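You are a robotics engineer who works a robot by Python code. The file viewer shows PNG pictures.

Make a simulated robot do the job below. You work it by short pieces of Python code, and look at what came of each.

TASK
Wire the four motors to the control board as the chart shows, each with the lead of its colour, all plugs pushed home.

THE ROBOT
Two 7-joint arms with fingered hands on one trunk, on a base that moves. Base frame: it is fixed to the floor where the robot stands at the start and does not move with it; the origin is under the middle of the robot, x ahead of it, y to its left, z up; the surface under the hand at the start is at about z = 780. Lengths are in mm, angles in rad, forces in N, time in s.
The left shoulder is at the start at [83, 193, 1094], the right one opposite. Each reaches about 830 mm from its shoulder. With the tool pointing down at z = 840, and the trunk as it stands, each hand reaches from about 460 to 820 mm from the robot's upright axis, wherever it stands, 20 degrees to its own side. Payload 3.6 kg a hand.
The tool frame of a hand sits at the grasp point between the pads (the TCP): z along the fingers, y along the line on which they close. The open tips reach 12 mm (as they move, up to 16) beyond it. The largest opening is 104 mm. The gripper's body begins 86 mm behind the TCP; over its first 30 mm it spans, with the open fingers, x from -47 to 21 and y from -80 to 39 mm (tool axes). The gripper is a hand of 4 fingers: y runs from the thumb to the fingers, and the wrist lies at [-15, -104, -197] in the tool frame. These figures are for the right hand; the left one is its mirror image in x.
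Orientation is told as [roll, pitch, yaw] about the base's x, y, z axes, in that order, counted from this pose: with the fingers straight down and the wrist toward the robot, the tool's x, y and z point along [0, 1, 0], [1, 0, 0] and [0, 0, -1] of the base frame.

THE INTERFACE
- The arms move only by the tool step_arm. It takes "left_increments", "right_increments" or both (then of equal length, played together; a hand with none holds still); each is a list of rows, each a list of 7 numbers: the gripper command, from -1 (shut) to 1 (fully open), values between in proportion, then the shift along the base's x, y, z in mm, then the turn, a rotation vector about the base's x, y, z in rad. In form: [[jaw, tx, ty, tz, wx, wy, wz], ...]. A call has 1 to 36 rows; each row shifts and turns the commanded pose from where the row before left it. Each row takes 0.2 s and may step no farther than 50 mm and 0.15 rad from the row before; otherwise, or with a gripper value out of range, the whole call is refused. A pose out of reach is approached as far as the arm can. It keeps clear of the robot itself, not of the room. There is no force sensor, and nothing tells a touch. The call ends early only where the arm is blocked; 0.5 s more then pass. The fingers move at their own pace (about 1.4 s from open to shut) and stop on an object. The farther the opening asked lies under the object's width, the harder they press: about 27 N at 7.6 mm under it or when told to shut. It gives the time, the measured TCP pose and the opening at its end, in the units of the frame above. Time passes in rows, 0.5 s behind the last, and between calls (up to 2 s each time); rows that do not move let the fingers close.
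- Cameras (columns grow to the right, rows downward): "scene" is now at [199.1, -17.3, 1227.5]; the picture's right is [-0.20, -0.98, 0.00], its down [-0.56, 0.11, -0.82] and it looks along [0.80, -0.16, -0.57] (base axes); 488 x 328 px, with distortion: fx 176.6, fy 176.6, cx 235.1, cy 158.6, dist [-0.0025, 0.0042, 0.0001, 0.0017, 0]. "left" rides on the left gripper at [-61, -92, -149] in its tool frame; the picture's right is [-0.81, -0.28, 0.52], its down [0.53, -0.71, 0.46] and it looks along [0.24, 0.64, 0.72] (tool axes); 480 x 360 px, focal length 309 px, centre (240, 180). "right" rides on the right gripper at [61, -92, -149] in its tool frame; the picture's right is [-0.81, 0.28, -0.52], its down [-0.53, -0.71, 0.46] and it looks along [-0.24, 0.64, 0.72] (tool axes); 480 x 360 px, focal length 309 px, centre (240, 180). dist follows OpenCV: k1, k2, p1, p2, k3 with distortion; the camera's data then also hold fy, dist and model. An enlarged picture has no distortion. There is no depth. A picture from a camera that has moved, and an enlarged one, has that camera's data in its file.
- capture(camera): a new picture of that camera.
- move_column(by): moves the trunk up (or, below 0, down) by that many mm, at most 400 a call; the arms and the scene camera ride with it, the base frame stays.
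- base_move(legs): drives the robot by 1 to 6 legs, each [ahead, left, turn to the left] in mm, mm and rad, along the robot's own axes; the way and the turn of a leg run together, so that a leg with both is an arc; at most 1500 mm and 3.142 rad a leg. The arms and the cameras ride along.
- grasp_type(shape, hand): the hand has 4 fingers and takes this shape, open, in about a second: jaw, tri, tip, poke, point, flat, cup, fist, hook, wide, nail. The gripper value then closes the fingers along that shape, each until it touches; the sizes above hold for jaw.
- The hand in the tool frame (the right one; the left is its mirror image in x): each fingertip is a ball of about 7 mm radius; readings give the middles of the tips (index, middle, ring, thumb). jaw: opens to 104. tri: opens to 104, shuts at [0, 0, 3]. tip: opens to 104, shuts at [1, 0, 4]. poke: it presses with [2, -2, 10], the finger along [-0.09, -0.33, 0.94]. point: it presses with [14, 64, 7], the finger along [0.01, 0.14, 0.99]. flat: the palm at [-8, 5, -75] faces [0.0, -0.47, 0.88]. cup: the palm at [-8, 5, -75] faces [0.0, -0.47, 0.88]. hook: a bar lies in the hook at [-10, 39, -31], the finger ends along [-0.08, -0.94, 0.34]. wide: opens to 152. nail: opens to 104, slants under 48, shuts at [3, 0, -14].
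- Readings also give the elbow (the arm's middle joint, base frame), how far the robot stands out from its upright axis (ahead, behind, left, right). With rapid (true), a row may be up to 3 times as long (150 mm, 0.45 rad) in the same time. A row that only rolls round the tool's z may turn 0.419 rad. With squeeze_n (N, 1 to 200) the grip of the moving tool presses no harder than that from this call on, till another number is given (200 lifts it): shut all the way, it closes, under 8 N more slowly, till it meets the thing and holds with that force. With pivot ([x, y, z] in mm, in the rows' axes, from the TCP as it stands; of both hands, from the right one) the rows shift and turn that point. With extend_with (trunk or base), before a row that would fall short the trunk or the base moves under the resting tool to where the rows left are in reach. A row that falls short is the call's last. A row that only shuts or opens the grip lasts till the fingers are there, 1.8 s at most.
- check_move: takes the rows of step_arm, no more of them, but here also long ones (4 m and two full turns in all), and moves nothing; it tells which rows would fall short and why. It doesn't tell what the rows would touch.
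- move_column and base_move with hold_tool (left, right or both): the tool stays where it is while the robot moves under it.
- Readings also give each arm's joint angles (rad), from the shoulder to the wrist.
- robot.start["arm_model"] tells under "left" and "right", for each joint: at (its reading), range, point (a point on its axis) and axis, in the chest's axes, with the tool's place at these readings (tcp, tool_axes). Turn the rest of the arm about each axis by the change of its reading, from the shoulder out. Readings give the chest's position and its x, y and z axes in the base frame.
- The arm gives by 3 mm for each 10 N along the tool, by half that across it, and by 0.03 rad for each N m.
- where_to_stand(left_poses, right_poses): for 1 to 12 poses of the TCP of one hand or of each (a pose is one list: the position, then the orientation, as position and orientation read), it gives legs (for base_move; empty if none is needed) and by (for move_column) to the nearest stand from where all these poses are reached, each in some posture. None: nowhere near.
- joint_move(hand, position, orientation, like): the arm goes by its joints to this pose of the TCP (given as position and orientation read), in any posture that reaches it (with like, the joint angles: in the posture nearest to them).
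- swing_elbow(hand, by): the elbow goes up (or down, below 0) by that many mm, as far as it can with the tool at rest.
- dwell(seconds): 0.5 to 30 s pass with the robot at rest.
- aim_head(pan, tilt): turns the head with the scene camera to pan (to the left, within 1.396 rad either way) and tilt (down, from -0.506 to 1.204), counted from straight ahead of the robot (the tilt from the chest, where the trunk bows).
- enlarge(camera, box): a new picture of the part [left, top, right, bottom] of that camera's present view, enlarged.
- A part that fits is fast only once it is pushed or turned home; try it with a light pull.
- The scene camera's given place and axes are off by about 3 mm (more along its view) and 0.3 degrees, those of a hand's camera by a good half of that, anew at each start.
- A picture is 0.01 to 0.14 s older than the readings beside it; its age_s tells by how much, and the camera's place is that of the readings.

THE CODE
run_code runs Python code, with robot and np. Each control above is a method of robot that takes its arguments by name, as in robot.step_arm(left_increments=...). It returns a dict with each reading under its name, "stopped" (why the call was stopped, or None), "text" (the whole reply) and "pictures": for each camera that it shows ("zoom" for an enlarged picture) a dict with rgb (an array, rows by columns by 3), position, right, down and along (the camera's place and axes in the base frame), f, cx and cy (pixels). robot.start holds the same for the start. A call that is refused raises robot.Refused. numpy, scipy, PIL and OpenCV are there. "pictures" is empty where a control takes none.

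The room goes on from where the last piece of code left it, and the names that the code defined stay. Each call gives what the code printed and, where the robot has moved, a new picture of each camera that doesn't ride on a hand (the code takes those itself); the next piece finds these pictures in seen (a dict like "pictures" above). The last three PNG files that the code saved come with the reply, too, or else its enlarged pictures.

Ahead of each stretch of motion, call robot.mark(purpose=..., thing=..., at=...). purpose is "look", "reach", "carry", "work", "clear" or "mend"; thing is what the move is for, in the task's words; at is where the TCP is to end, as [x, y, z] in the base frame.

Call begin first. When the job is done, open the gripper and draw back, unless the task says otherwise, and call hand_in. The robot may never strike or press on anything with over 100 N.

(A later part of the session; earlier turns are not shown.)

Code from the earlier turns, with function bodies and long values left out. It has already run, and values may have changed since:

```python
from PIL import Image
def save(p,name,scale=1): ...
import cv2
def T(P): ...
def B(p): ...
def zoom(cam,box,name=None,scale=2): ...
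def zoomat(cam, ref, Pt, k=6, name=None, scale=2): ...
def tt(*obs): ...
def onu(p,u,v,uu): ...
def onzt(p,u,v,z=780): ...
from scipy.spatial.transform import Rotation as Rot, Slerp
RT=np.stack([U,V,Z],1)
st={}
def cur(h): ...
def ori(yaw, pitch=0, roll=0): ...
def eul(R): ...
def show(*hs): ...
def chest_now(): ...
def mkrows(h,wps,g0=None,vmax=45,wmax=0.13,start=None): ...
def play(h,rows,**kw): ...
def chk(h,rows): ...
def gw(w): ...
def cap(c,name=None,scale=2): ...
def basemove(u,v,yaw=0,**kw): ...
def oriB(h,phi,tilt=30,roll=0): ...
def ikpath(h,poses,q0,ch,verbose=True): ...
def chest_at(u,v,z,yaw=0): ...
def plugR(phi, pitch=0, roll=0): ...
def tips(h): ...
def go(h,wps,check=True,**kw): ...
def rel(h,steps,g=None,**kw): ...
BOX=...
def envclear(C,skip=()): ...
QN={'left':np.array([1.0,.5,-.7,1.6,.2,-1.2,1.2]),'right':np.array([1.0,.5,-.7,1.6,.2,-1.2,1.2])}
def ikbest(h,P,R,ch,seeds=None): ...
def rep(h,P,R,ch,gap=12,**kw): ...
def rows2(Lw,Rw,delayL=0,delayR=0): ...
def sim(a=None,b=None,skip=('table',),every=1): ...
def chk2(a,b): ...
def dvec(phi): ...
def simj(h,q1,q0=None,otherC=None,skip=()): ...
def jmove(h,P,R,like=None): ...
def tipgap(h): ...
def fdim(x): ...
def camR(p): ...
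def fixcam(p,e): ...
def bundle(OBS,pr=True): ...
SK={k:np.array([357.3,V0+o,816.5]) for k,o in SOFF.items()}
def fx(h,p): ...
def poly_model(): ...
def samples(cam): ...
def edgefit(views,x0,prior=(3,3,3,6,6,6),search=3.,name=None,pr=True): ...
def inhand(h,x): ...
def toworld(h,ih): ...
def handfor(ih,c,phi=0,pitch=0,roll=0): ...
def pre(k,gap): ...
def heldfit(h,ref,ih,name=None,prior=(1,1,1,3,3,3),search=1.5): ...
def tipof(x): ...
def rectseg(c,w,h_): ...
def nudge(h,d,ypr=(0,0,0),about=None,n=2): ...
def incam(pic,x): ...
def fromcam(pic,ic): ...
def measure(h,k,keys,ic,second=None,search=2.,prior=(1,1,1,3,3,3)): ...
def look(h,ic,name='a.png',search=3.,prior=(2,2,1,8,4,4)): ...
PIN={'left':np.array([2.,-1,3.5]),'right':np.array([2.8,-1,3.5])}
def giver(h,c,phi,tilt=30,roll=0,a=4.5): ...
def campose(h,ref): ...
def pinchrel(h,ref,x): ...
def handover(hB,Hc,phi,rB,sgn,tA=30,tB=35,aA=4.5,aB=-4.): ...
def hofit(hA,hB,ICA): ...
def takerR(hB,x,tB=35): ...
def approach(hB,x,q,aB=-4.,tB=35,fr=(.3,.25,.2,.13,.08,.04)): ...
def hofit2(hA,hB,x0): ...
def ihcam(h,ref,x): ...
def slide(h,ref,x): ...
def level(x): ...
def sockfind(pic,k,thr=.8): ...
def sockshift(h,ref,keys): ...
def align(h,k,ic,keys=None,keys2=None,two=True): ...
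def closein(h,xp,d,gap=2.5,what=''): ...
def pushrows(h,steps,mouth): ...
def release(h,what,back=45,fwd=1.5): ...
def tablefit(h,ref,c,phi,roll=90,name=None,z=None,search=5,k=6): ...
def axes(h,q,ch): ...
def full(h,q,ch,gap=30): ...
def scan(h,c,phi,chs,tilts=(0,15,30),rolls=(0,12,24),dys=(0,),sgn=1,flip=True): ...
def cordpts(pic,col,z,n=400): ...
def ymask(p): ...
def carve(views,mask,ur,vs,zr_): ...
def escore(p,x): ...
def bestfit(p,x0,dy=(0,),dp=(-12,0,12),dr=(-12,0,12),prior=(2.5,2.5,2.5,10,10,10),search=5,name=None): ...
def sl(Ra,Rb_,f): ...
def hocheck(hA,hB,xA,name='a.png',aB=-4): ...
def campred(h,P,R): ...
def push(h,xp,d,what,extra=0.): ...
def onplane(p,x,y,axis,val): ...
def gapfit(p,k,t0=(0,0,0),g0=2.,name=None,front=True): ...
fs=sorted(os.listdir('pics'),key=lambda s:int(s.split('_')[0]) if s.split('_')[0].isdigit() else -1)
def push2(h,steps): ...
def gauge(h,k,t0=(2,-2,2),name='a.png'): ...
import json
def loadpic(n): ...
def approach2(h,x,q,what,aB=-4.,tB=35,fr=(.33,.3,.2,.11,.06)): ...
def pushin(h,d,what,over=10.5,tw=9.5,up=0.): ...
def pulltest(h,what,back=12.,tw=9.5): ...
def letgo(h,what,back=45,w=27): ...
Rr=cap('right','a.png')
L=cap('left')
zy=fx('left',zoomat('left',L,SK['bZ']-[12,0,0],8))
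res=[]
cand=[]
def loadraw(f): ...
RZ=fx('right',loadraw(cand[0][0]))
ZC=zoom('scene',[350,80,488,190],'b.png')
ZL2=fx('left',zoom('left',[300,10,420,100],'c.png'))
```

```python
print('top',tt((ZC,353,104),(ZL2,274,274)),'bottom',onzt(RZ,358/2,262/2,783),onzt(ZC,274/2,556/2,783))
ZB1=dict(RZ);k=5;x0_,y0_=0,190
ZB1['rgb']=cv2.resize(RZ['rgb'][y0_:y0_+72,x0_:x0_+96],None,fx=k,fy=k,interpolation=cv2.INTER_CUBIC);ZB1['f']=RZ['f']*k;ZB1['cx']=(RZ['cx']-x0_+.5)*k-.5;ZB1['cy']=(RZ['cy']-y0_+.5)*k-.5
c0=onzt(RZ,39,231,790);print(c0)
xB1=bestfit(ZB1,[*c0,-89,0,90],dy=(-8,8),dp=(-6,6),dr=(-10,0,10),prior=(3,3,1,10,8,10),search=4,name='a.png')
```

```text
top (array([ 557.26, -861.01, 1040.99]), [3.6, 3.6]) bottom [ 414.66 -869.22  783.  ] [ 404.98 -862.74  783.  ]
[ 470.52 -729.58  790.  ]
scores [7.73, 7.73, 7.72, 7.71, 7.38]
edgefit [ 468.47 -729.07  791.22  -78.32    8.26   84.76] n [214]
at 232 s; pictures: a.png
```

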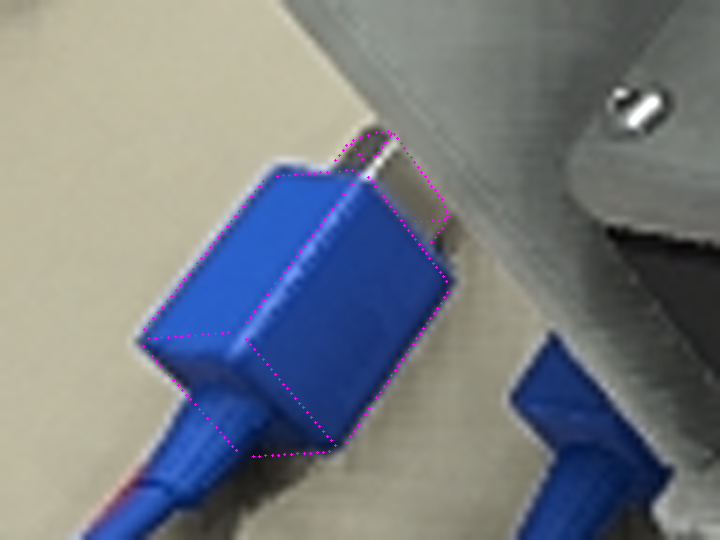

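```python
BOX.pop('chart2',None)
for i,z0 in enumerate(np.arange(780,1045,33)):
    BOX[f'ch2_{i}']=([408+(z0-780)*145/261,-1290,z0],[612,-858,z0+33])
res=[]
for bv in (-540,-620):
  ch=chest_at(-196,bv,1140)
  for t in (20,27,34):
    for ro in (8,14,20):
      for dy in (-10,0,10):
        P,R=giver('right',[466,-728,792],-84+dy,t,ro);q,e=ikbest('right',P,R,ch,seeds=[QN['right']]);cl=envclear(full('right',q,ch,22),skip=('table',))
        res.append((cl[0][0],bv,t,ro,dy,round(e,1),cl[0][1:],cl[1],eul(R).round().tolist(),q.round(2).tolist()))
for r in sorted(res,reverse=True)[:26]:print(r)
```

```text
(19.4, -540, 20, 20, -10, np.float64(0.0), ('plateZ', 12), (28.1, 'pedZ', 9), [-4.0, 20.0, 20.0], [1.5, 0.41, -0.61, 0.88, 0.92, -1.31, 0.38])
(19.4, -620, 20, 20, -10, np.float64(0.0), ('plateZ', 12), (28.1, 'pedZ', 9), [-4.0, 20.0, 20.0], [1.49, 0.29, -0.64, 0.94, 0.83, -1.32, 0.54])
(16.1, -540, 20, 14, 0, np.float64(0.0), ('plateZ', 12), (24.8, 'ch2_3', 25), [6.0, 14.0, 20.0], [1.48, 0.43, -0.6, 0.91, 1.0, -1.25, 0.17])
(16.1, -620, 20, 14, 0, np.float64(0.0), ('plateZ', 12), (24.8, 'ch2_3', 25), [6.0, 14.0, 20.0], [1.47, 0.31, -0.64, 0.98, 0.89, -1.25, 0.34])
(15.1, -540, 20, 8, 10, np.float64(0.0), ('plateZ', 12), (18.2, 'ch2_3', 25), [16.0, 8.0, 20.0], [1.47, 0.45, -0.6, 0.9, 1.11, -1.19, -0.07])
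(15.1, -620, 20, 8, 10, np.float64(0.0), ('plateZ', 12), (18.2, 'ch2_3', 25), [16.0, 8.0, 20.0], [1.45, 0.34, -0.63, 0.98, 0.99, -1.18, 0.11])
(13.1, -540, 20, 20, 0, np.float64(0.0), ('ch2_5', 61), (16.3, 'ch2_4', 59), [6.0, 20.0, 20.0], [1.58, 0.36, -0.62, 0.7, 1.0, -1.31, 0.12])
(13.1, -620, 20, 20, 0, np.float64(0.0), ('ch2_5', 61), (17.1, 'ch2_4', 59), [6.0, 20.0, 20.0], [1.56, 0.25, -0.65, 0.78, 0.91, -1.31, 0.28])
(12.9, -540, 27, 20, -10, np.float64(0.0), ('ch2_3', 25), (18.4, 'plateZ', 12), [-4.0, 20.0, 27.0], [1.48, 0.44, -0.6, 0.87, 1.05, -1.26, 0.38])
(12.9, -620, 27, 20, -10, np.float64(0.0), ('ch2_3', 25), (18.4, 'plateZ', 12), [-4.0, 20.0, 27.0], [1.46, 0.33, -0.63, 0.96, 0.94, -1.25, 0.55])
(12.8, -540, 20, 14, 10, np.float64(0.0), ('ch2_4', 59), (14.1, 'ch2_5', 61), [16.0, 14.0, 20.0], [1.56, 0.38, -0.62, 0.72, 1.09, -1.27, -0.1])
(10.6, -540, 27, 8, 0, np.float64(0.0), ('plateZ', 12), (13.1, 'ch2_3', 25), [6.0, 8.0, 27.0], [1.39, 0.5, -0.59, 1.0, 1.15, -1.12, 0.16])
(10.6, -620, 27, 8, 0, np.float64(0.0), ('plateZ', 12), (13.1, 'ch2_3', 25), [6.0, 8.0, 27.0], [1.38, 0.39, -0.62, 1.09, 1.0, -1.11, 0.34])
(10.5, -620, 20, 14, 10, np.float64(0.0), ('ch2_5', 61), (11.9, 'ch2_4', 59), [16.0, 14.0, 20.0], [1.54, 0.27, -0.64, 0.81, 0.99, -1.26, 0.08])
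(10.2, -540, 34, 14, -10, np.float64(0.0), ('ch2_2', 24), (10.4, 'ch2_3', 25), [-4.0, 14.0, 34.0], [1.37, 0.52, -0.58, 1.01, 1.16, -1.11, 0.4])
(10.2, -540, 20, 14, -10, np.float64(0.0), ('plateZ', 12), (23.7, 'motZ', 11), [-4.0, 14.0, 20.0], [1.41, 0.46, -0.59, 1.05, 0.9, -1.24, 0.43])
(10.2, -620, 34, 14, -10, np.float64(0.0), ('ch2_2', 24), (10.4, 'ch2_3', 25), [-4.0, 14.0, 34.0], [1.36, 0.41, -0.62, 1.1, 1.01, -1.1, 0.59])
(10.2, -620, 20, 14, -10, np.float64(0.0), ('plateZ', 12), (23.7, 'motZ', 11), [-4.0, 14.0, 20.0], [1.41, 0.33, -0.63, 1.1, 0.78, -1.26, 0.58])
(9.6, -540, 27, 14, -10, np.float64(0.0), ('plateZ', 12), (19.8, 'ch2_3', 25), [-4.0, 14.0, 27.0], [1.39, 0.5, -0.59, 1.04, 1.03, -1.18, 0.42])
(9.6, -620, 27, 14, -10, np.float64(0.0), ('plateZ', 12), (19.8, 'ch2_3', 25), [-4.0, 14.0, 27.0], [1.39, 0.38, -0.63, 1.11, 0.89, -1.18, 0.59])
(8.3, -540, 27, 14, 0, np.float64(0.0), ('ch2_3', 25), (16.5, 'ch2_4', 25), [6.0, 14.0, 27.0], [1.48, 0.45, -0.6, 0.85, 1.14, -1.21, 0.14])
(8.3, -620, 27, 14, 0, np.float64(0.0), ('ch2_3', 25), (15.8, 'ch2_4', 60), [6.0, 14.0, 27.0], [1.46, 0.34, -0.63, 0.95, 1.02, -1.2, 0.32])
(7.3, -540, 20, 8, 0, np.float64(0.0), ('plateZ', 12), (21.9, 'motZ', 11), [6.0, 8.0, 20.0], [1.39, 0.49, -0.59, 1.06, 1.0, -1.16, 0.2])
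(7.3, -620, 20, 8, 0, np.float64(0.0), ('plateZ', 12), (21.9, 'motZ', 11), [6.0, 8.0, 20.0], [1.39, 0.36, -0.63, 1.12, 0.86, -1.17, 0.37])
(7.1, -540, 27, 20, 0, np.float64(0.0), ('ch2_4', 60), (7.2, 'ch2_3', 25), [6.0, 20.0, 27.0], [1.59, 0.38, -0.62, 0.64, 1.13, -1.28, 0.09])
(5.4, -620, 27, 20, 0, np.float64(0.0), ('ch2_4', 59), (7.2, 'ch2_3', 25), [6.0, 20.0, 27.0], [1.55, 0.28, -0.64, 0.76, 1.03, -1.26, 0.28])
at 232 s; pictures: none, as the robot has not moved
```

```python
for bu,bv,cz in ((-196,-620,1205),(-196,-660,1205),(-196,-620,1170)):
    ch=chest_at(bu,bv,cz);print(bu,bv,cz)
    for dy,t,ro in ((0,20,14),(-6,20,14),(-4,20,12)):
        P,R=giver('right',[466,-728,792],-84+dy,t,ro);q,e=ikbest('right',P,R,ch,seeds=[QN['right']]);print('  ',dy,t,ro,round(e,1),q,envclear(full('right',q,ch,22),skip=('table',))[:2])
ch=chest_at(-196,-620,1205);P,R=giver('right',[466,-728,792],-88,20,13);q0,e=ikbest('right',P,R,ch,seeds=[QN['right']])
ikpath('right',[(P+[5,10,80],R),([480,-660,980],ori(5,0,20)),([480,-590,1130],ori(10,-25,18)),([460,-560,1290],ori(15,-45,15)),([290,-555,1290],ori(20,-50,15)),([260,-600,1150],ori(20,-52,18)),([245,-640,960],ori(20,-55,20))],q0,ch);
ch=chest_at(-250,-650,1205)
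(PA,RA),(PB,RB)=handover('left',[230,-620,960],-70,-35,1,tA=20);print(eul(RA),eul(RB));rep('right',PA,RA,ch);rep('left',PB,RB,ch)
for bv in (-620,-660,-720,-770):
    ch=chest_at(-250,bv,1205);print(bv)
    for k in ('bE','mE'):rep('left',pre(k,0)-[8,0,-2],oriB('left',0,35),ch)
```

```text
-196 -620 1205
   0 20 14 0.0 [ 1.39  0.21 -0.69  0.61  0.96 -1.03  0.15] [(16.1, 'plateZ', 12), (24.8, 'ch2_3', 25)]
   -6 20 14 0.0 [ 1.34  0.24 -0.69  0.74  0.87 -1.04  0.34] [(12.4, 'plateZ', 12), (25.4, 'pedZ', 9)]
   -4 20 12 0.0 [ 1.32  0.26 -0.69  0.77  0.88 -1.01  0.3 ] [(10.6, 'plateZ', 12), (24.2, 'motZ', 11)]
-196 -660 1205
   0 20 14 0.0 [ 1.4   0.14 -0.71  0.6   0.91 -1.01  0.22] [(16.1, 'plateZ', 12), (24.8, 'ch2_3', 25)]
   -6 20 14 0.0 [ 1.35  0.17 -0.71  0.72  0.81 -1.03  0.41] [(12.4, 'plateZ', 12), (25.4, 'pedZ', 9)]
   -4 20 12 0.0 [ 1.33  0.18 -0.71  0.76  0.82 -1.01  0.37] [(10.6, 'plateZ', 12), (24.2, 'motZ', 11)]
-196 -620 1170
   0 20 14 0.0 [ 1.42  0.28 -0.66  0.85  0.91 -1.16  0.27] [(16.1, 'plateZ', 12), (24.8, 'ch2_3', 25)]
   -6 20 14 0.0 [ 1.38  0.3  -0.66  0.94  0.84 -1.16  0.43] [(12.4, 'plateZ', 12), (25.4, 'pedZ', 9)]
   -4 20 12 0.0 [ 1.37  0.31 -0.66  0.97  0.85 -1.14  0.4 ] [(10.6, 'plateZ', 12), (24.2, 'motZ', 11)]
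right [ 472.79 -726.27  874.05] q [ 1.41  0.29 -0.69  0.93  0.88 -1.21  0.43] err 0.0 marg 0.69 elb [ 135. -884. 1054.] wr [ 414. -810. 1073.]
right [ 480. -660.  980.] q [ 1.45  0.28 -0.7   1.24  0.77 -1.25  0.6 ] err 0.0 marg 0.68 elb [ 142. -880. 1066.] wr [ 383. -750. 1160.]
right [ 480. -590. 1130.] q [ 1.54  0.23 -0.71  1.51  0.56 -1.18  0.69] err 0.0 marg 0.63 elb [ 155. -865. 1090.] wr [ 324. -694. 1252.]
right [ 460. -560. 1290.] q [ 1.72  0.18 -0.67  1.6   0.47 -1.12  0.68] err 0.0 marg 0.58 elb [ 172. -850. 1142.] wr [ 278. -677. 1348.]
right [ 290. -555. 1290.] q [ 1.61  0.25 -0.66  2.26  0.41 -1.49  0.89] err 0.0 marg 0.25 elb [ 161. -871. 1110.] wr [ 115. -688. 1330.]
right [ 260. -600. 1150.] q [ 1.06  0.54 -0.69  2.51  0.18 -1.09  0.9 ] err 7.5 marg 0.0 elb [  53. -957.  992.] wr [  96. -741. 1180.]
right [ 245. -640.  960.] q [ 0.31  0.62 -0.53  2.27 -0.26 -0.24  0.91] err 0.0 marg 0.24 elb [-133. -981.  933.] wr [  78. -788.  978.]
[ 20. -55.  20.] [ 20.  35. -35.]
  right q [ 0.68  0.65 -0.88  2.14 -0.66 -0.42  1.44] err 0.0 marg 0.37 elb [  -97. -1013.   950.] wr [  66. -775.  982.] [(157.1, 'pulE', 7), (157.8, 'motE', 7)]
  left q [ 1.25  0.64 -0.8   1.96 -2.04  1.51 -1.44] err 0.0 marg 0.5 elb [  22. -288. 1039.] wr [ 191. -496. 1148.] [(136.6, 'plateE', 4), (137.8, 'pulE', 4)]
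-620
  left q [ 0.77  0.01 -0.46  1.53 -0.67 -1.64  2.1 ] err 0.0 marg 0.37 elb [ -50. -438.  916.] wr [ 204. -566.  972.] [(19.8, 'board', 7), (41.5, 'sinks', 7)]
  left q [ 1.08 -0.19 -0.93  1.08 -0.42 -1.82  2.54] err 0.0 marg 0.19 elb [  16. -510.  974.] wr [ 204. -731.  972.] [(17.4, 'pedE', 7), (19.8, 'motE', 7)]
-660
  left q [ 0.74  0.05 -0.37  1.59 -0.64 -1.59  2.03] err 0.0 marg 0.42 elb [ -60. -462.  912.] wr [ 204. -566.  972.] [(19.8, 'board', 7), (41.5, 'sinks', 7)]
  left q [ 0.98 -0.13 -0.8   1.23 -0.54 -1.8   2.41] err 0.0 marg 0.21 elb [  -2. -528.  953.] wr [ 204. -731.  972.] [(17.4, 'pedE', 7), (19.8, 'motE', 7)]
-720
  left q [ 0.7   0.15 -0.28  1.63 -0.56 -1.52  1.97] err 0.0 marg 0.48 elb [ -69. -489.  910.] wr [ 204. -566.  972.] [(19.8, 'board', 7), (41.5, 'sinks', 7)]
  left q [ 0.86 -0.07 -0.62  1.41 -0.66 -1.72  2.24] err 0.0 marg 0.29 elb [ -30. -565.  929.] wr [ 204. -731.  972.] [(17.4, 'pedE', 7), (19.8, 'motE', 7)]
-770
  left q [ 0.72  0.36 -0.35  1.64 -0.36 -1.52  2.06] err 0.0 marg 0.48 elb [ -68. -476.  926.] wr [ 204. -566.  972.] [(19.8, 'board', 7), (41.5, 'sinks', 7)]
  left q [ 0.79 -0.01 -0.5   1.51 -0.67 -1.66  2.13] err 0.0 marg 0.35 elb [ -46. -594.  919.] wr [ 204. -731.  972.] [(17.4, 'pedE', 7), (19.8, 'motE', 7)]
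at 232 s; pictures: none, as the robot has not moved
```

```python
Pg,Rg=giver('right',[466,-728,792],-86,20,14);print(Pg,eul(Rg))
p,R=cur('right');wps=[([300,-420,920],sl(R,Rg,.35),gw(24),30),([345,-412,985],Rg,gw(22),30)]
sim(None,mkrows('right',wps))
robot.mark(purpose='reach',thing='blue lead, far plug',at=list(B(Pg)))
if go('right',wps):
    basemove(-200,-620);show()
    Rr=cap('right','a.png');L=cap('left','b.png')
```

```text
[ 468.11 -736.2   794.02] [ 4. 14. 20.]
sim 14 {'pair': (142.1, (4, 26), 0), 'left': (138.4, 'motX', 0, 0), 'right': (42.2, 'board', 0, 0)} ikerr {'left': 0, 'right': np.float64(0.0)}
    left [ 1.29  1.26 -1.42  1.92  0.19  0.27  1.31] elb [ -93.  181. 1120.]
    right [ 1.37  0.38 -0.46  1.49  0.83 -1.67  0.6 ] elb [  63. -596. 1040.]
left p [ 262.75 -480.01  905.8 ] ypr [-31.68 -33.23 -27.85] w 25.2 q [1.292, 1.262, -1.415, 1.915, 0.19, 0.267, 1.312] elb [ -43.82 -145.51 1118.9 ]
right p [ 394.46 -737.3   984.3 ] ypr [ 3.84 14.09 20.23] w 21.4 q [1.367, 0.372, -0.457, 1.487, 0.824, -1.672, 0.602] elb [ 112.28 -922.05 1037.1 ]
base [-207.56 -627.89] -0.003 chest [-156.   -627.88 1206.7 ] pitch 0.405 stopped None t 238.7
at 239 s; pictures: scene, a.png, b.png
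```

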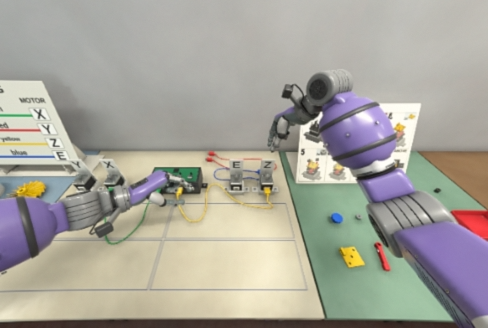

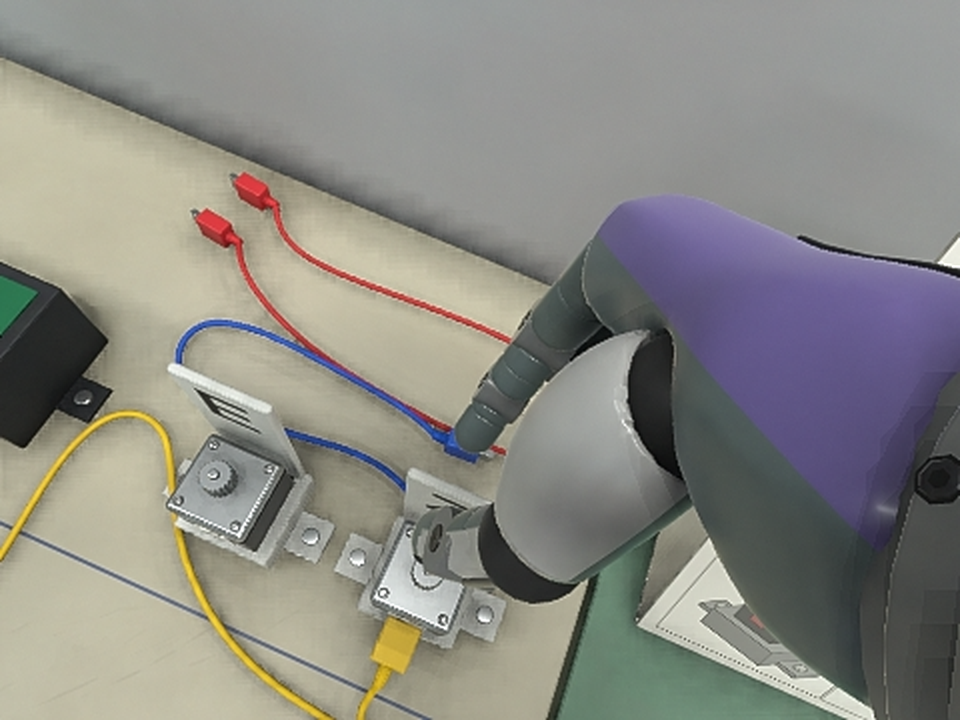

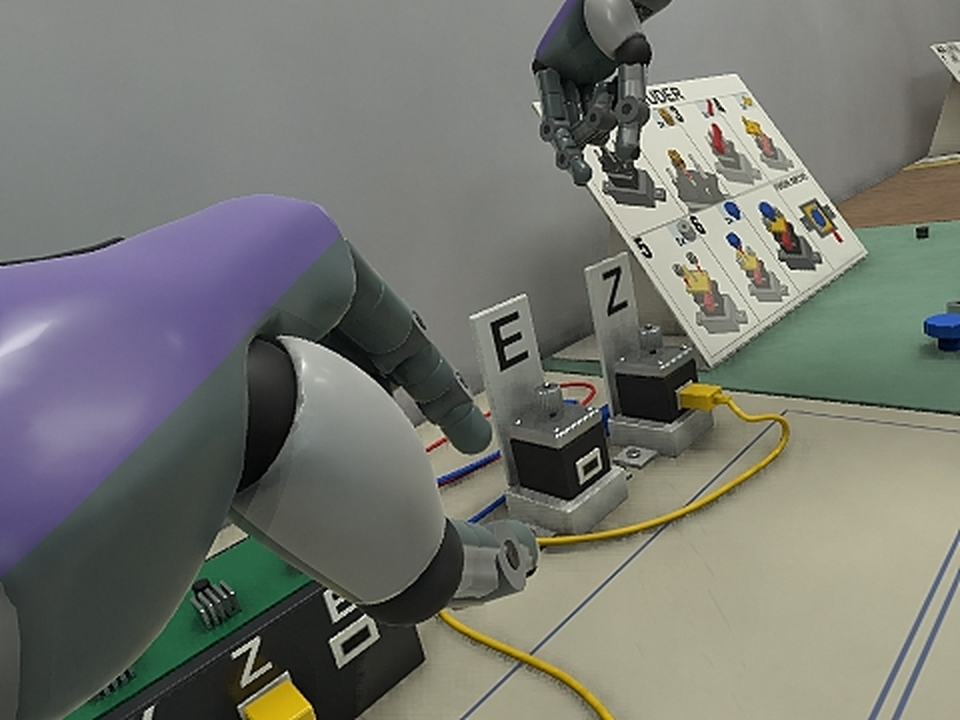

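```python
sockshift('left',L,['mE','bE'])
xr=tablefit('right',Rr,(543,-510),83,name='a.png')
Rf=fx('right',Rr);print('plate Z top-left',onzt(Rf,409/2,470/2,917),'plate E',onzt(Rf,170/2,366/2,917),onzt(Rf,270/2,406/2,917))
wps=[([455,-733,955],Rg,gw(22),30),([472,-734,890],Rg,gw(22),30),(Pg+[3,1,40],Rg,gw(22),22)]
b=mkrows('right',wps);sim(None,b);b2=mkrows('right',wps+[(Pg,Rg,gw(20),10)]);sim(None,b2);chk('right',b2)
```

```text
mE 0.98 | bE 0.98 | shift [1.5  0.97 0.81]
edgefit [ 540.53 -505.09  789.27   81.53    1.81   92.54] n [214]
plate Z top-left [ 407.1  -712.73  917.  ] plate E [ 406.38 -604.52  917.  ] [ 408.02 -649.59  917.  ]
sim 9 {'pair': (262.7, (2, 27), 8), 'left': (97.3, 'board', 0, 0), 'right': (17.9, 'plateZ', 12, 8)} ikerr {'left': 0, 'right': np.float64(0.0)}
    left [ 1.29  1.26 -1.42  1.92  0.19  0.27  1.31] elb [ -44. -147. 1120.]
    right [ 1.43  0.18 -0.52  0.74  0.77 -1.16  0.24] elb [ 133. -863. 1047.]
sim 14 {'pair': (251.6, (2, 27), 13), 'left': (97.3, 'board', 0, 0), 'right': (14.8, 'plateZ', 12, 13)} ikerr {'left': 0, 'right': np.float64(0.0)}
    left [ 1.29  1.26 -1.42  1.92  0.19  0.27  1.31] elb [ -44. -147. 1120.]
    right [ 1.42  0.15 -0.52  0.6   0.78 -1.05  0.16] elb [ 133. -852. 1043.]
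every row is in reach
right fingertips at the last pose, as now bent (base frame): [[780.0, -621.0, 786.0], [761.0, -642.0, 835.0], [753.0, -658.0, 838.0], [746.0, -609.0, 796.0]]
at 239 s; pictures: scene, a.png
```

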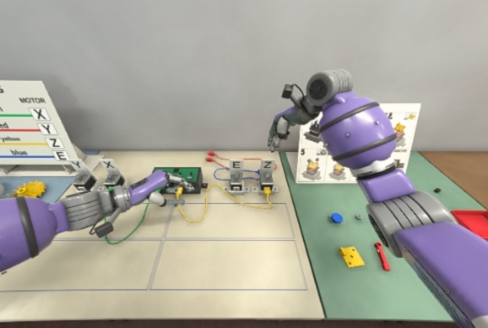

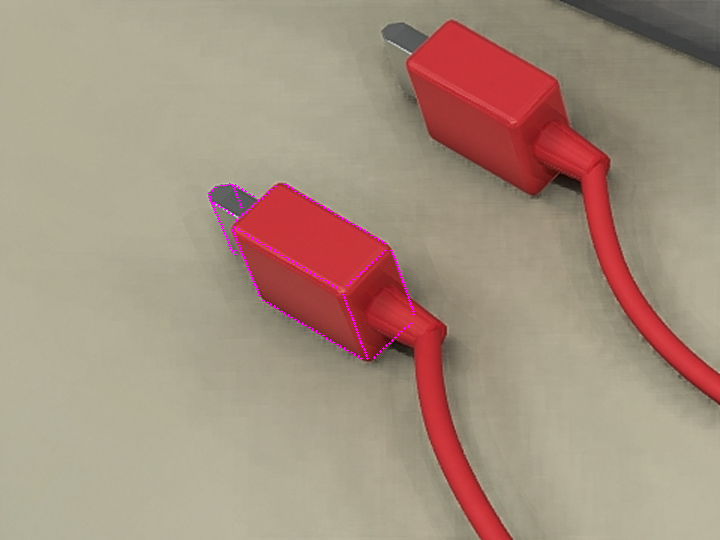

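```python
go('right',wps);show('right')
Rr=cap('right','b.png');zr=fx('right',zoomat('right',Rr,[467,-728,791],6))
xB1=bestfit(zr,[467,-728,791,-84,3,88],dy=(-8,8),dp=(-5,5),dr=(-8,8),prior=(4,4,1,10,8,10),search=6,name='a.png');q=pinchrel('right',Rr,xB1)
```

```text
right p [ 471.54 -734.77  833.  ] ypr [ 3.9  14.09 20.  ] w 21.4 q [1.426, 0.176, -0.506, 0.731, 0.754, -1.168, 0.232] elb [ 128.42 -861.56 1043.8 ]
base [-207.57 -628.11] -0.003 chest [-155.93 -627.3  1206.  ] pitch 0.405 stopped None t 241.0
scores [4.76, 4.5, 4.38, 4.18, 4.17]
edgefit [ 468.   -727.55  791.29  -78.67   -0.41   90.75] n [136]
pinch in plug axes [ 4.62 39.86 -2.8 ] pinch line [ 0.12 -0.26 -0.96]
at 241 s; pictures: scene, b.png, a.png
```

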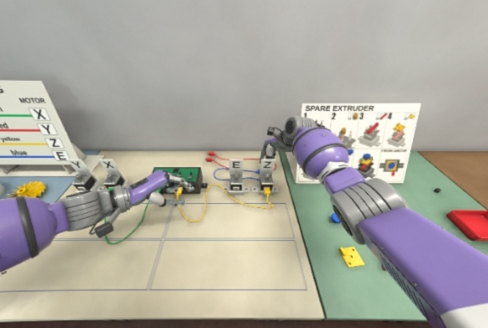

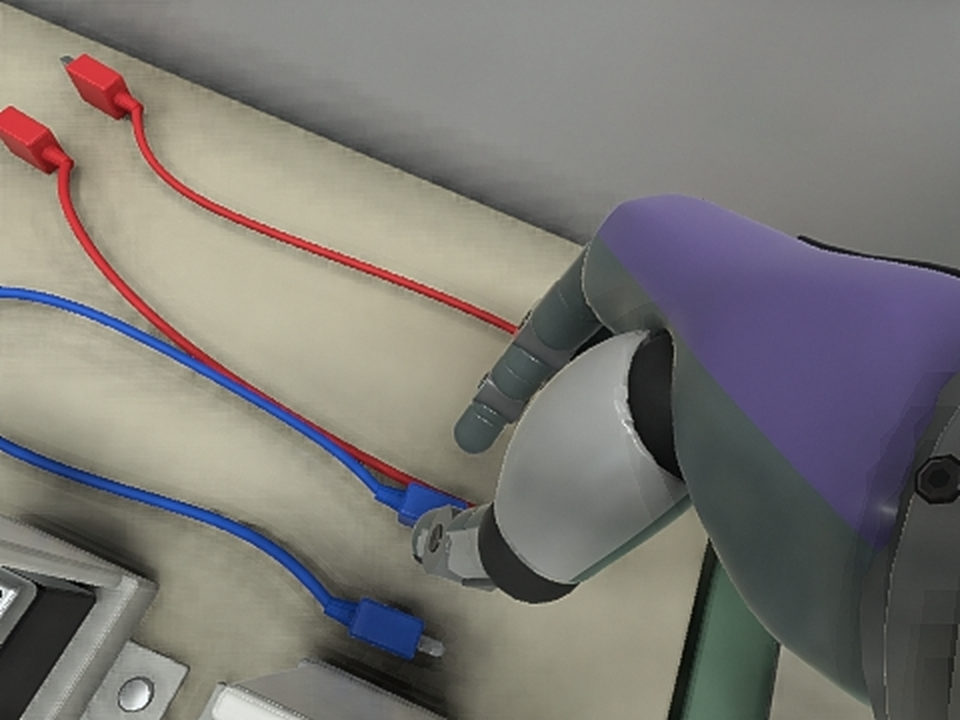

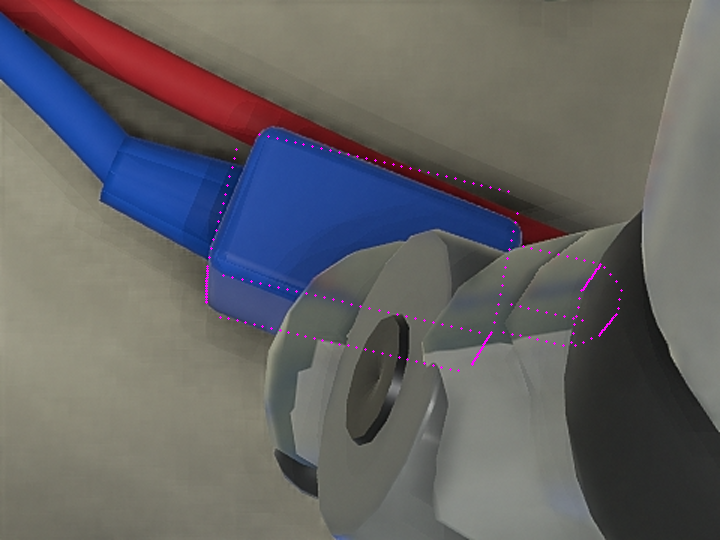

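```python
xB1=bestfit(zr,[466,-728,790,-89,0,90],dy=(-3,3),dp=(0,),dr=(-4,4),prior=(3,3,.5,4,3,4),search=3,name='a.png');q=pinchrel('right',Rr,xB1)
xB2=tablefit('right',Rr,(428,-728),-89,name='b.png')
print(np.round(tips('right'),1),campose('right',Rr)[0])
```

```text
scores [4.98, 4.6, 4.6, 4.55]
edgefit [ 468.89 -727.57  790.16  -87.32    2.57   98.82] n [103]
pinch in plug axes [ 2.03 40.4  -8.3 ] pinch line [-0.01 -0.39 -0.92]
edgefit [ 427.51 -729.41  789.12  -87.7     3.94   87.12] n [186]
[[ 488.3 -732.2  824.5]
 [ 479.2 -758.2  873.3]
 [ 479.2 -776.9  877.6]
 [ 452.2 -735.3  834.4]] [ 472.88 -735.06  833.24]
at 241 s; pictures: a.png, b.png
```

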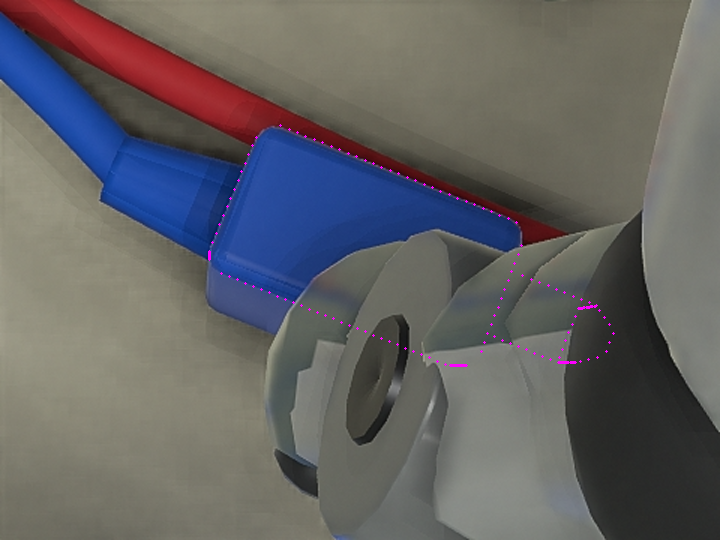

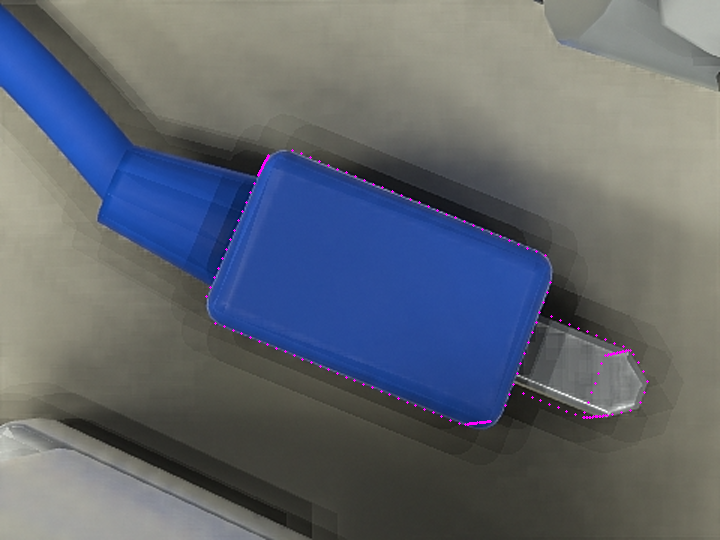

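```python
xB1=np.array([467.4,-727.6,790.,-87.5,0,90]);p,R=campose('right',Rr);pin=p+R@PIN['right'];tg=xB1[:3]+4.5*dvec(-87.5)+[0,0,4.5];d=tg-pin;print(pin,d)
rows=[[gw(w),*map(float,RT@(d*[fl,fl,fz])),0,0,0] for w,fl,fz in((21,.4,.33),(20,.3,.3),(19,.2,.2),(18,.1,.11),(17,0,.06))]
play('right',rows);show('right');print(np.round(tips('right'),1))
Rr=cap('right');zr=fx('right',zoomat('right',Rr,xB1[:3],6));xb=edgefit([zr],xB1,prior=(2,2,.4,3,2,2),search=3,name='a.png');q=pinchrel('right',Rr,xb)
```

```text
[ 471.08 -731.35  831.21] [ -3.48  -0.75 -36.71]
right p [ 467.89 -735.43  797.9 ] ypr [ 3.9  14.09 20.  ] w 16.5 q [1.41, 0.15, -0.499, 0.621, 0.761, -1.072, 0.166] elb [ 130.09 -852.36 1040.8 ]
base [-207.57 -628.11] -0.003 chest [-155.93 -627.3  1206.  ] pitch 0.405 stopped None t 242.3
[[ 482.  -733.2  789.5]
 [ 475.5 -758.9  838.2]
 [ 475.6 -777.6  842.5]
 [ 451.2 -736.1  799.3]]
edgefit [ 467.53 -726.49  790.04  -87.88   -0.58   87.7 ] n [175]
pinch in plug axes [5.28 5.87 0.14] pinch line [-0.04 -0.2  -0.98]
at 242 s; pictures: scene, a.png
```

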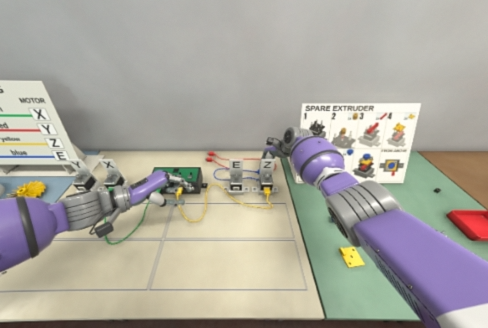

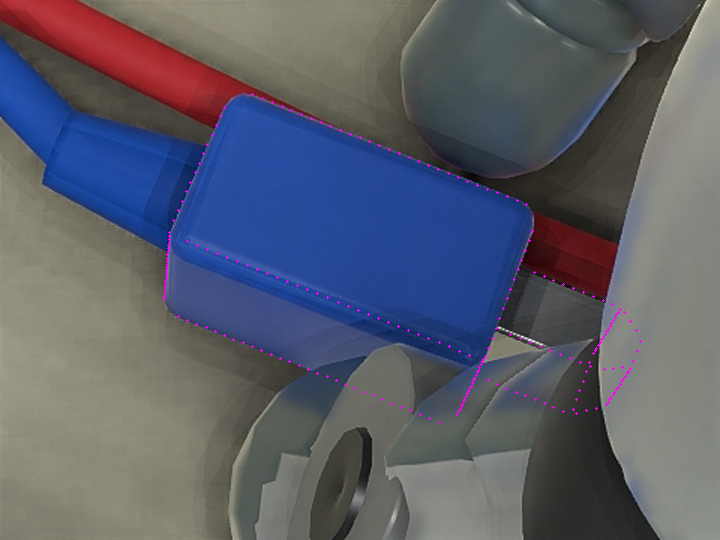

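```python
play('right',[[gw(15),*map(float,RT@[0,.8,-1.2]),0,0,0],[-1.,*map(float,RT@[0,0,-.8]),0,0,0]]+[[-1.,0,0,0,0,0,0]]*3,squeeze_n=11)
print(tipgap('right'),np.round(tips('right'),1))
if 20.5<tipgap('right')<26:
    p,R=cur('right');robot.mark(purpose='carry',thing='blue lead',at=list(B(p+[4,10,60])))
    rel('right',[(.5,0,6),(1,1,12),(1,4,20),(1.5,5,22)])
Rr=cap('right','b.png');p,R=campose('right',Rr);x0=np.r_[p+R@PIN['right']-4.5*dvec(-87.5)-[0,0,3],-87,0,76]
zr=fx('right',zoomat('right',Rr,x0[:3],6));xa=bestfit(zr,x0,dp=(-6,6),dr=(-6,6),prior=(2,2,2,6,8,6),search=4,name='a.png');q=pinchrel('right',Rr,xa);ICA=incam(zr,xa);print(tipgap('right'))
```

```text
22.3 [[ 476.6 -732.9  789.9]
 [ 478.5 -761.6  846.9]
 [ 478.  -781.1  849.2]
 [ 455.5 -735.5  796.3]]
scores [5.04, 4.81, 4.67, 4.33]
edgefit [ 469.43 -716.95  848.17  -83.16   -1.03   76.94] n [133]
pinch in plug axes [4.39 5.42 1.05] pinch line [ 0.05 -0.02 -1.  ]
22.6
at 246 s; pictures: scene, b.png, a.png
```

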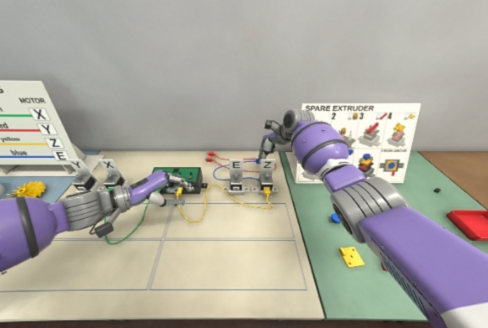

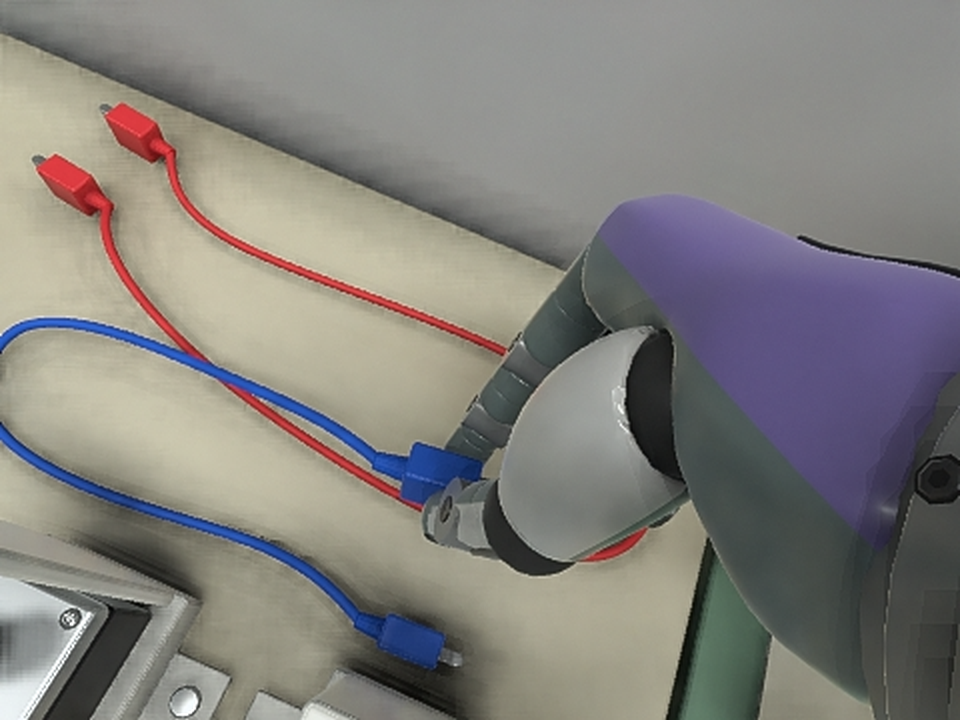

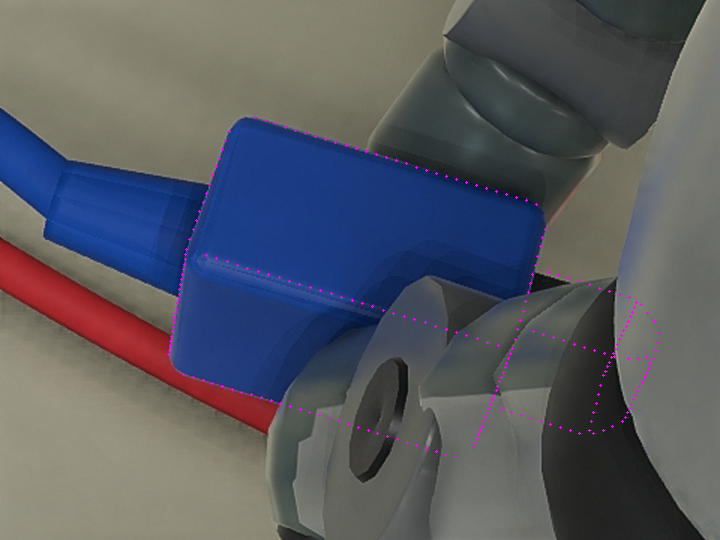

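```python
wps=[([485,-690,960],ori(4,5,20),-1,28),([492,-625,1090],ori(8,-15,19),-1,34),([490,-575,1210],ori(12,-32,17),-1,26),([478,-560,1290],ori(15,-42,15),-1,20),([470,-558,1325],ori(15,-45,15),-1,13)]
sim(None,mkrows('right',wps))
robot.mark(purpose='carry',thing='blue lead',at=list(B([470,-558,1325])))
go('right',wps);show('right');print(tipgap('right'))
sc=cap('scene');ZS=zoom('scene',[130,10,390,200],'a.png');L=cap('left','b.png')
```

```text
sim 23 {'pair': (259.4, (4, 7), 6), 'left': (97.3, 'board', 0, 0), 'right': (34.8, 'plateZ', 11, 0)} ikerr {'left': 0, 'right': np.float64(0.0)}
    left [ 1.29  1.26 -1.42  1.91  0.19  0.27  1.31] elb [ -44. -146. 1120.]
    right [ 1.81  0.03 -0.53  1.46  0.43 -1.16  0.52] elb [ 173. -815. 1158.]
right p [ 471.01 -558.58 1324.9 ] ypr [ 15.3  -44.98  14.95] w 1.3 q [1.892, 0.148, -0.703, 1.454, 0.532, -1.087, 0.663] elb [ 170.44 -848.18 1177.2 ]
base [-207.57 -628.11] -0.003 chest [-155.73 -627.98 1204.4 ] pitch 0.406 stopped None t 250.6
23.2
at 251 s; pictures: scene, a.png, b.png
```

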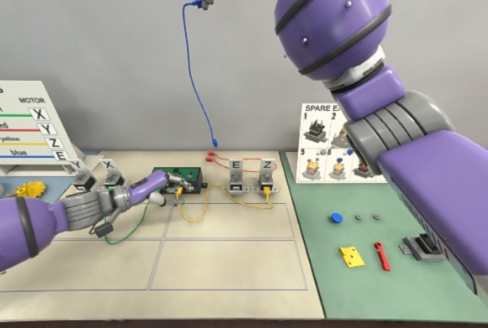

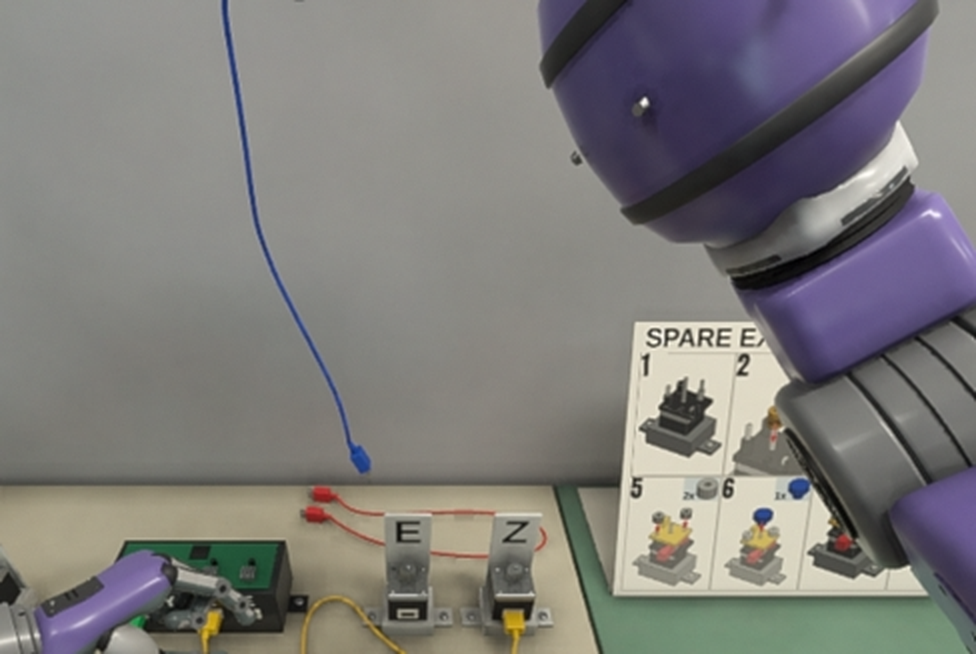

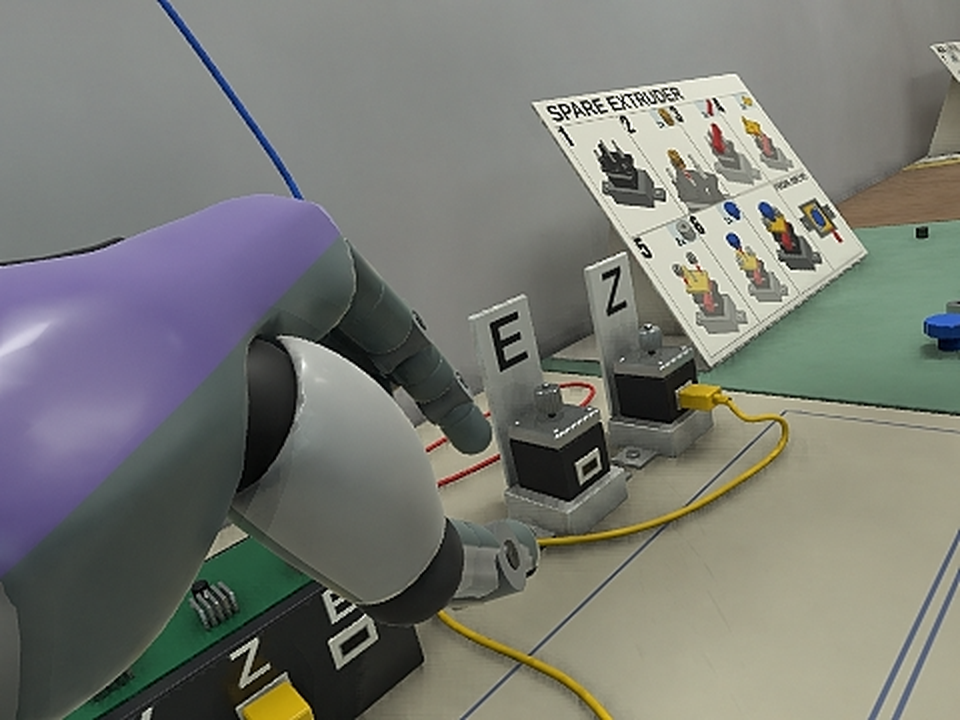

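```python
print(onu(ZS,360/2,458/2,465) if False else onplane(ZS,360,458,0,465))
Hc=np.array([230,-585,965.]);(PA,RA),(PB,RB)=handover('left',Hc,-70,-35,1,tA=22)
ride=np.array([-92,-102,0.]);Pw=PB-50*RB[:,2]+[0,130,30]
a,b=rows2([(Pw-ride,RB,gw(34),30)],[([420,-558,1325],ori(17,-47,16),-1,14),([350,-560,1320],ori(20,-50,17),-1,14)])
chk2(a,b);sim(a,b)
ch=chest_at(-300,-730,1205)
q=ikpath('right',[([258,-662,1320],ori(20,-50,17)),([218,-700,1215],ori(20,-52,19)),([222,-655,1090],ori(20,-54,21)),(PA,RA)],np.array([1.7,.2,-.66,2.,.45,-1.3,.8]),ch)
q=ikpath('left',[(Pw,RB),(PB,RB),(pre('bE',40),oriB('left',0,35)),(pre('bE',-8),oriB('left',0,35))],np.array([1.2,.6,-.75,1.95,1.05,-1.5,1.65]),ch)
```

```text
[ 465.   -582.1   934.44]
left hand would fall short: row 6, 7, 8, 9, 10, 11, 12 (row 6: joint 3, 7 at its end (1 is at the shoulder); short by 9.0 mm and 0.07 rad; another posture of the arm reaches the last pose; with extend_with the robot looks for a place from which the rows are in reach)
left 
sim 12 {'pair': (253.8, (27, 7), 9), 'left': (97.7, 'board', 0, 0), 'right': (146.6, 'wall', 0, 0)} ikerr {'left': np.float64(172.2), 'right': np.float64(0.0)}
    left [ 2.31  0.87 -2.57  0.82 -0.09  1.19  3.  ] elb [  74. -208. 1234.]
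    right [ 1.75  0.26 -0.66  1.99  0.52 -1.27  0.82] elb [ 163. -885. 1137.]
right [ 258. -662. 1320.] q [ 1.68  0.24 -0.63  1.96  0.51 -1.26  0.77] err 0.0 marg 0.55 elb [  63. -979. 1131.] wr [  87. -801. 1358.]
right [ 218. -700. 1215.] q [ 1.29  0.43 -0.61  2.29  0.4  -1.11  0.81] err 0.0 marg 0.23 elb [    3. -1038.  1034.] wr [  50. -845. 1245.]
right [ 222. -655. 1090.] q [ 0.94  0.36 -0.74  2.18  0.05 -0.75  0.79] err 0.0 marg 0.33 elb [  -66. -1014.   952.] wr [  57. -805. 1111.]
right [ 232.8  -592.93  968.72] q [ 0.71  0.14 -0.76  1.82 -0.24 -0.35  0.76] err 0.0 marg 0.55 elb [-122. -948.  907.] wr [  70. -746.  985.]
left [ 243.71 -414.84 1031.27] q [ 1.36  0.95 -0.49  1.36  1.44 -1.66  0.93] err 0.0 marg 0.34 elb [ -65. -292. 1107.] wr [ 203. -296. 1217.]
left [ 231.44 -579.83  967.71] q [ 1.21  0.76 -0.61  1.71  1.25 -1.52  1.33] err 0.0 marg 0.49 elb [ -49. -334. 1052.] wr [ 191. -461. 1153.]
left [ 297.  -461.2  816.5] q [ 1.    0.53 -0.85  1.55 -0.08 -1.63  2.42] err 0.0 marg 0.38 elb [ -64. -398.  977.] wr [ 172. -566.  970.]
left [ 345.  -461.2  816.5] q [ 1.11  0.44 -0.85  1.31 -0.08 -1.52  2.38] err 0.0 marg 0.49 elb [ -33. -425.  989.] wr [ 220. -566.  970.]
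at 254 s; pictures: scene
```

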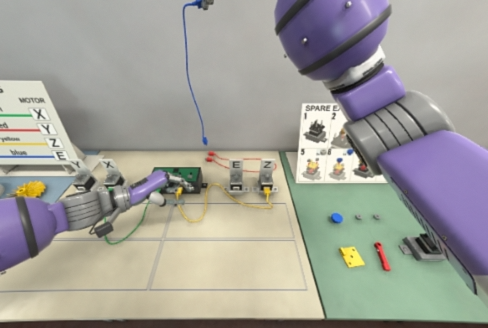

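```python
Pw=PB-50*RB[:,2]+[-10,90,10];chn=chest_now()
qw,e=ikbest('left',Pw-ride,RB,chn,seeds=[np.array([1.3,.8,-.55,1.5,1.3,-1.6,1.1])]);print(qw,e,Pw,Pw-ride)
simj('left',qw)
```

```text
[ 1.37  1.03 -0.63  1.56  1.53 -1.51  1.07] 0.0005701445809089061 [ 233.71 -454.84 1011.27] [ 325.71 -352.84 1011.27]
simj left (56.7, 'sinks', 7, np.float64(0.2)) (262.6, (27, 7), np.float64(0.9)) [[264.0, -481.0, 905.0], [359.0, -424.0, 929.0], [405.0, -368.0, 945.0], [408.0, -336.0, 955.0], [378.0, -335.0, 973.0], [326.0, -353.0, 1011.0]]
at 254 s; pictures: none, as the robot has not moved
```

```python
robot.mark(purpose='reach',thing='blue lead, far plug (handover)',at=list(B(PB)))
jmove('left',Pw-ride,RB,like=qw);show('left')
robot.mark(purpose='carry',thing='blue lead',at=list(B(PA)))
go('right',[([455,-558,1325],ori(15.5,-45.5,15),-1,8),([365,-560,1322],ori(19,-49,17),-1,18),([350,-560,1320],ori(20,-50,17),-1,8)])
sc=cap('scene','a.png');print(tipgap('right'))
```

```text
left p [ 325.43 -352.97 1011.4 ] ypr [ 20.    35.18 -34.84] w 26.0 q [1.36, 1.025, -0.618, 1.553, 1.517, -1.52, 1.068] elb [  19.59 -175.15 1111.1 ]
base [-207.57 -628.11] -0.003 chest [-157.24 -627.56 1206.  ] pitch 0.404 stopped None t 256.6
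21.4
at 259 s; pictures: scene, a.png
```

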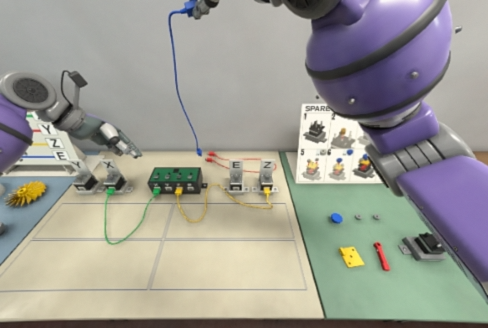

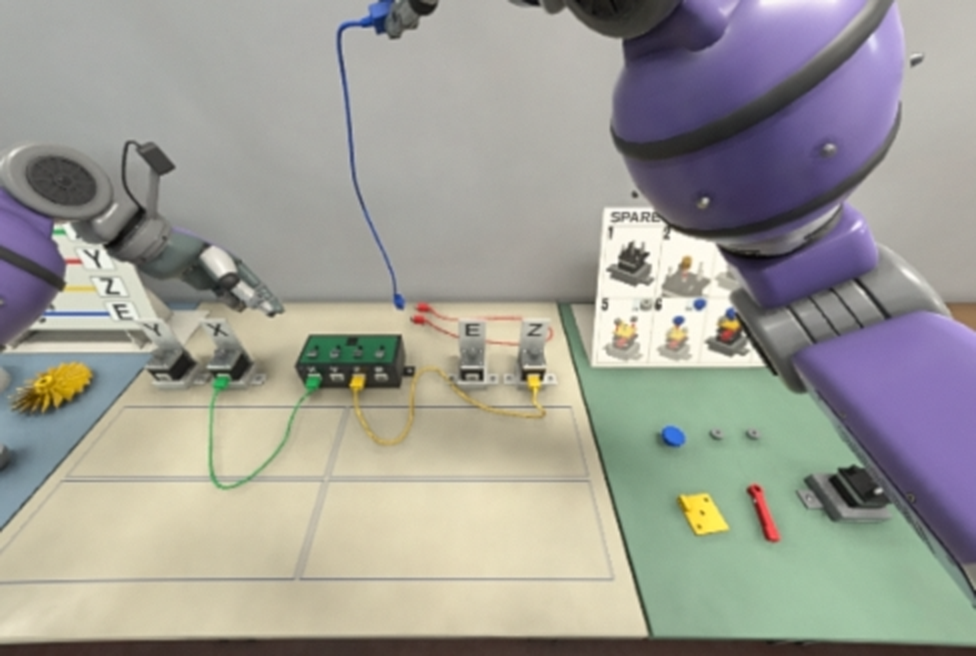

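```python
Rr=cap('right');x0=fromcam(fx('right',Rr),ICA);zr=fx('right',zoomat('right',Rr,x0[:3],5))
def rotfit(z_,x0,axes_,name=None,prior=(2,2,2,8,8,8),search=4):
    """starts turned about the plug's own y (wide) and z (thin) axes"""
    out=[]
    for ay,az in axes_:
        R=plugR(*x0[3:])@plugR(az,ay,0);x=edgefit([z_],np.r_[x0[:3],Rot.from_matrix(R).as_euler('xyz',degrees=True)[::-1]],prior=prior,search=search,pr=False);out.append((escore(z_,x),x))
    out.sort(key=lambda o:-o[0]);print('scores',[round(o[0],2) for o in out[:5]]);return edgefit([z_],out[0][1],prior=prior,search=1,name=name)
xa=rotfit(zr,x0,[(a_,b_) for a_ in(-8,0,8) for b_ in(-36,-24,-12,0,12)],name='a.png');pinchrel('right',Rr,xa);print(x0)
print(onplane(sc,399,301,0,345))
```

```text
scores [5.58, 5.5, 5.47, 5.45, 5.38]
edgefit [ 355.11 -550.29 1312.4   -77.06  -12.54  135.23] n [145]
pinch in plug axes [5.09 5.53 1.72] pinch line [ 0.08  0.09 -0.99]
[ 354.35 -550.18 1313.08  -71.55   -5.17  140.9 ]
[ 345.   -527.39 1002.72]
at 262 s; pictures: a.png
```

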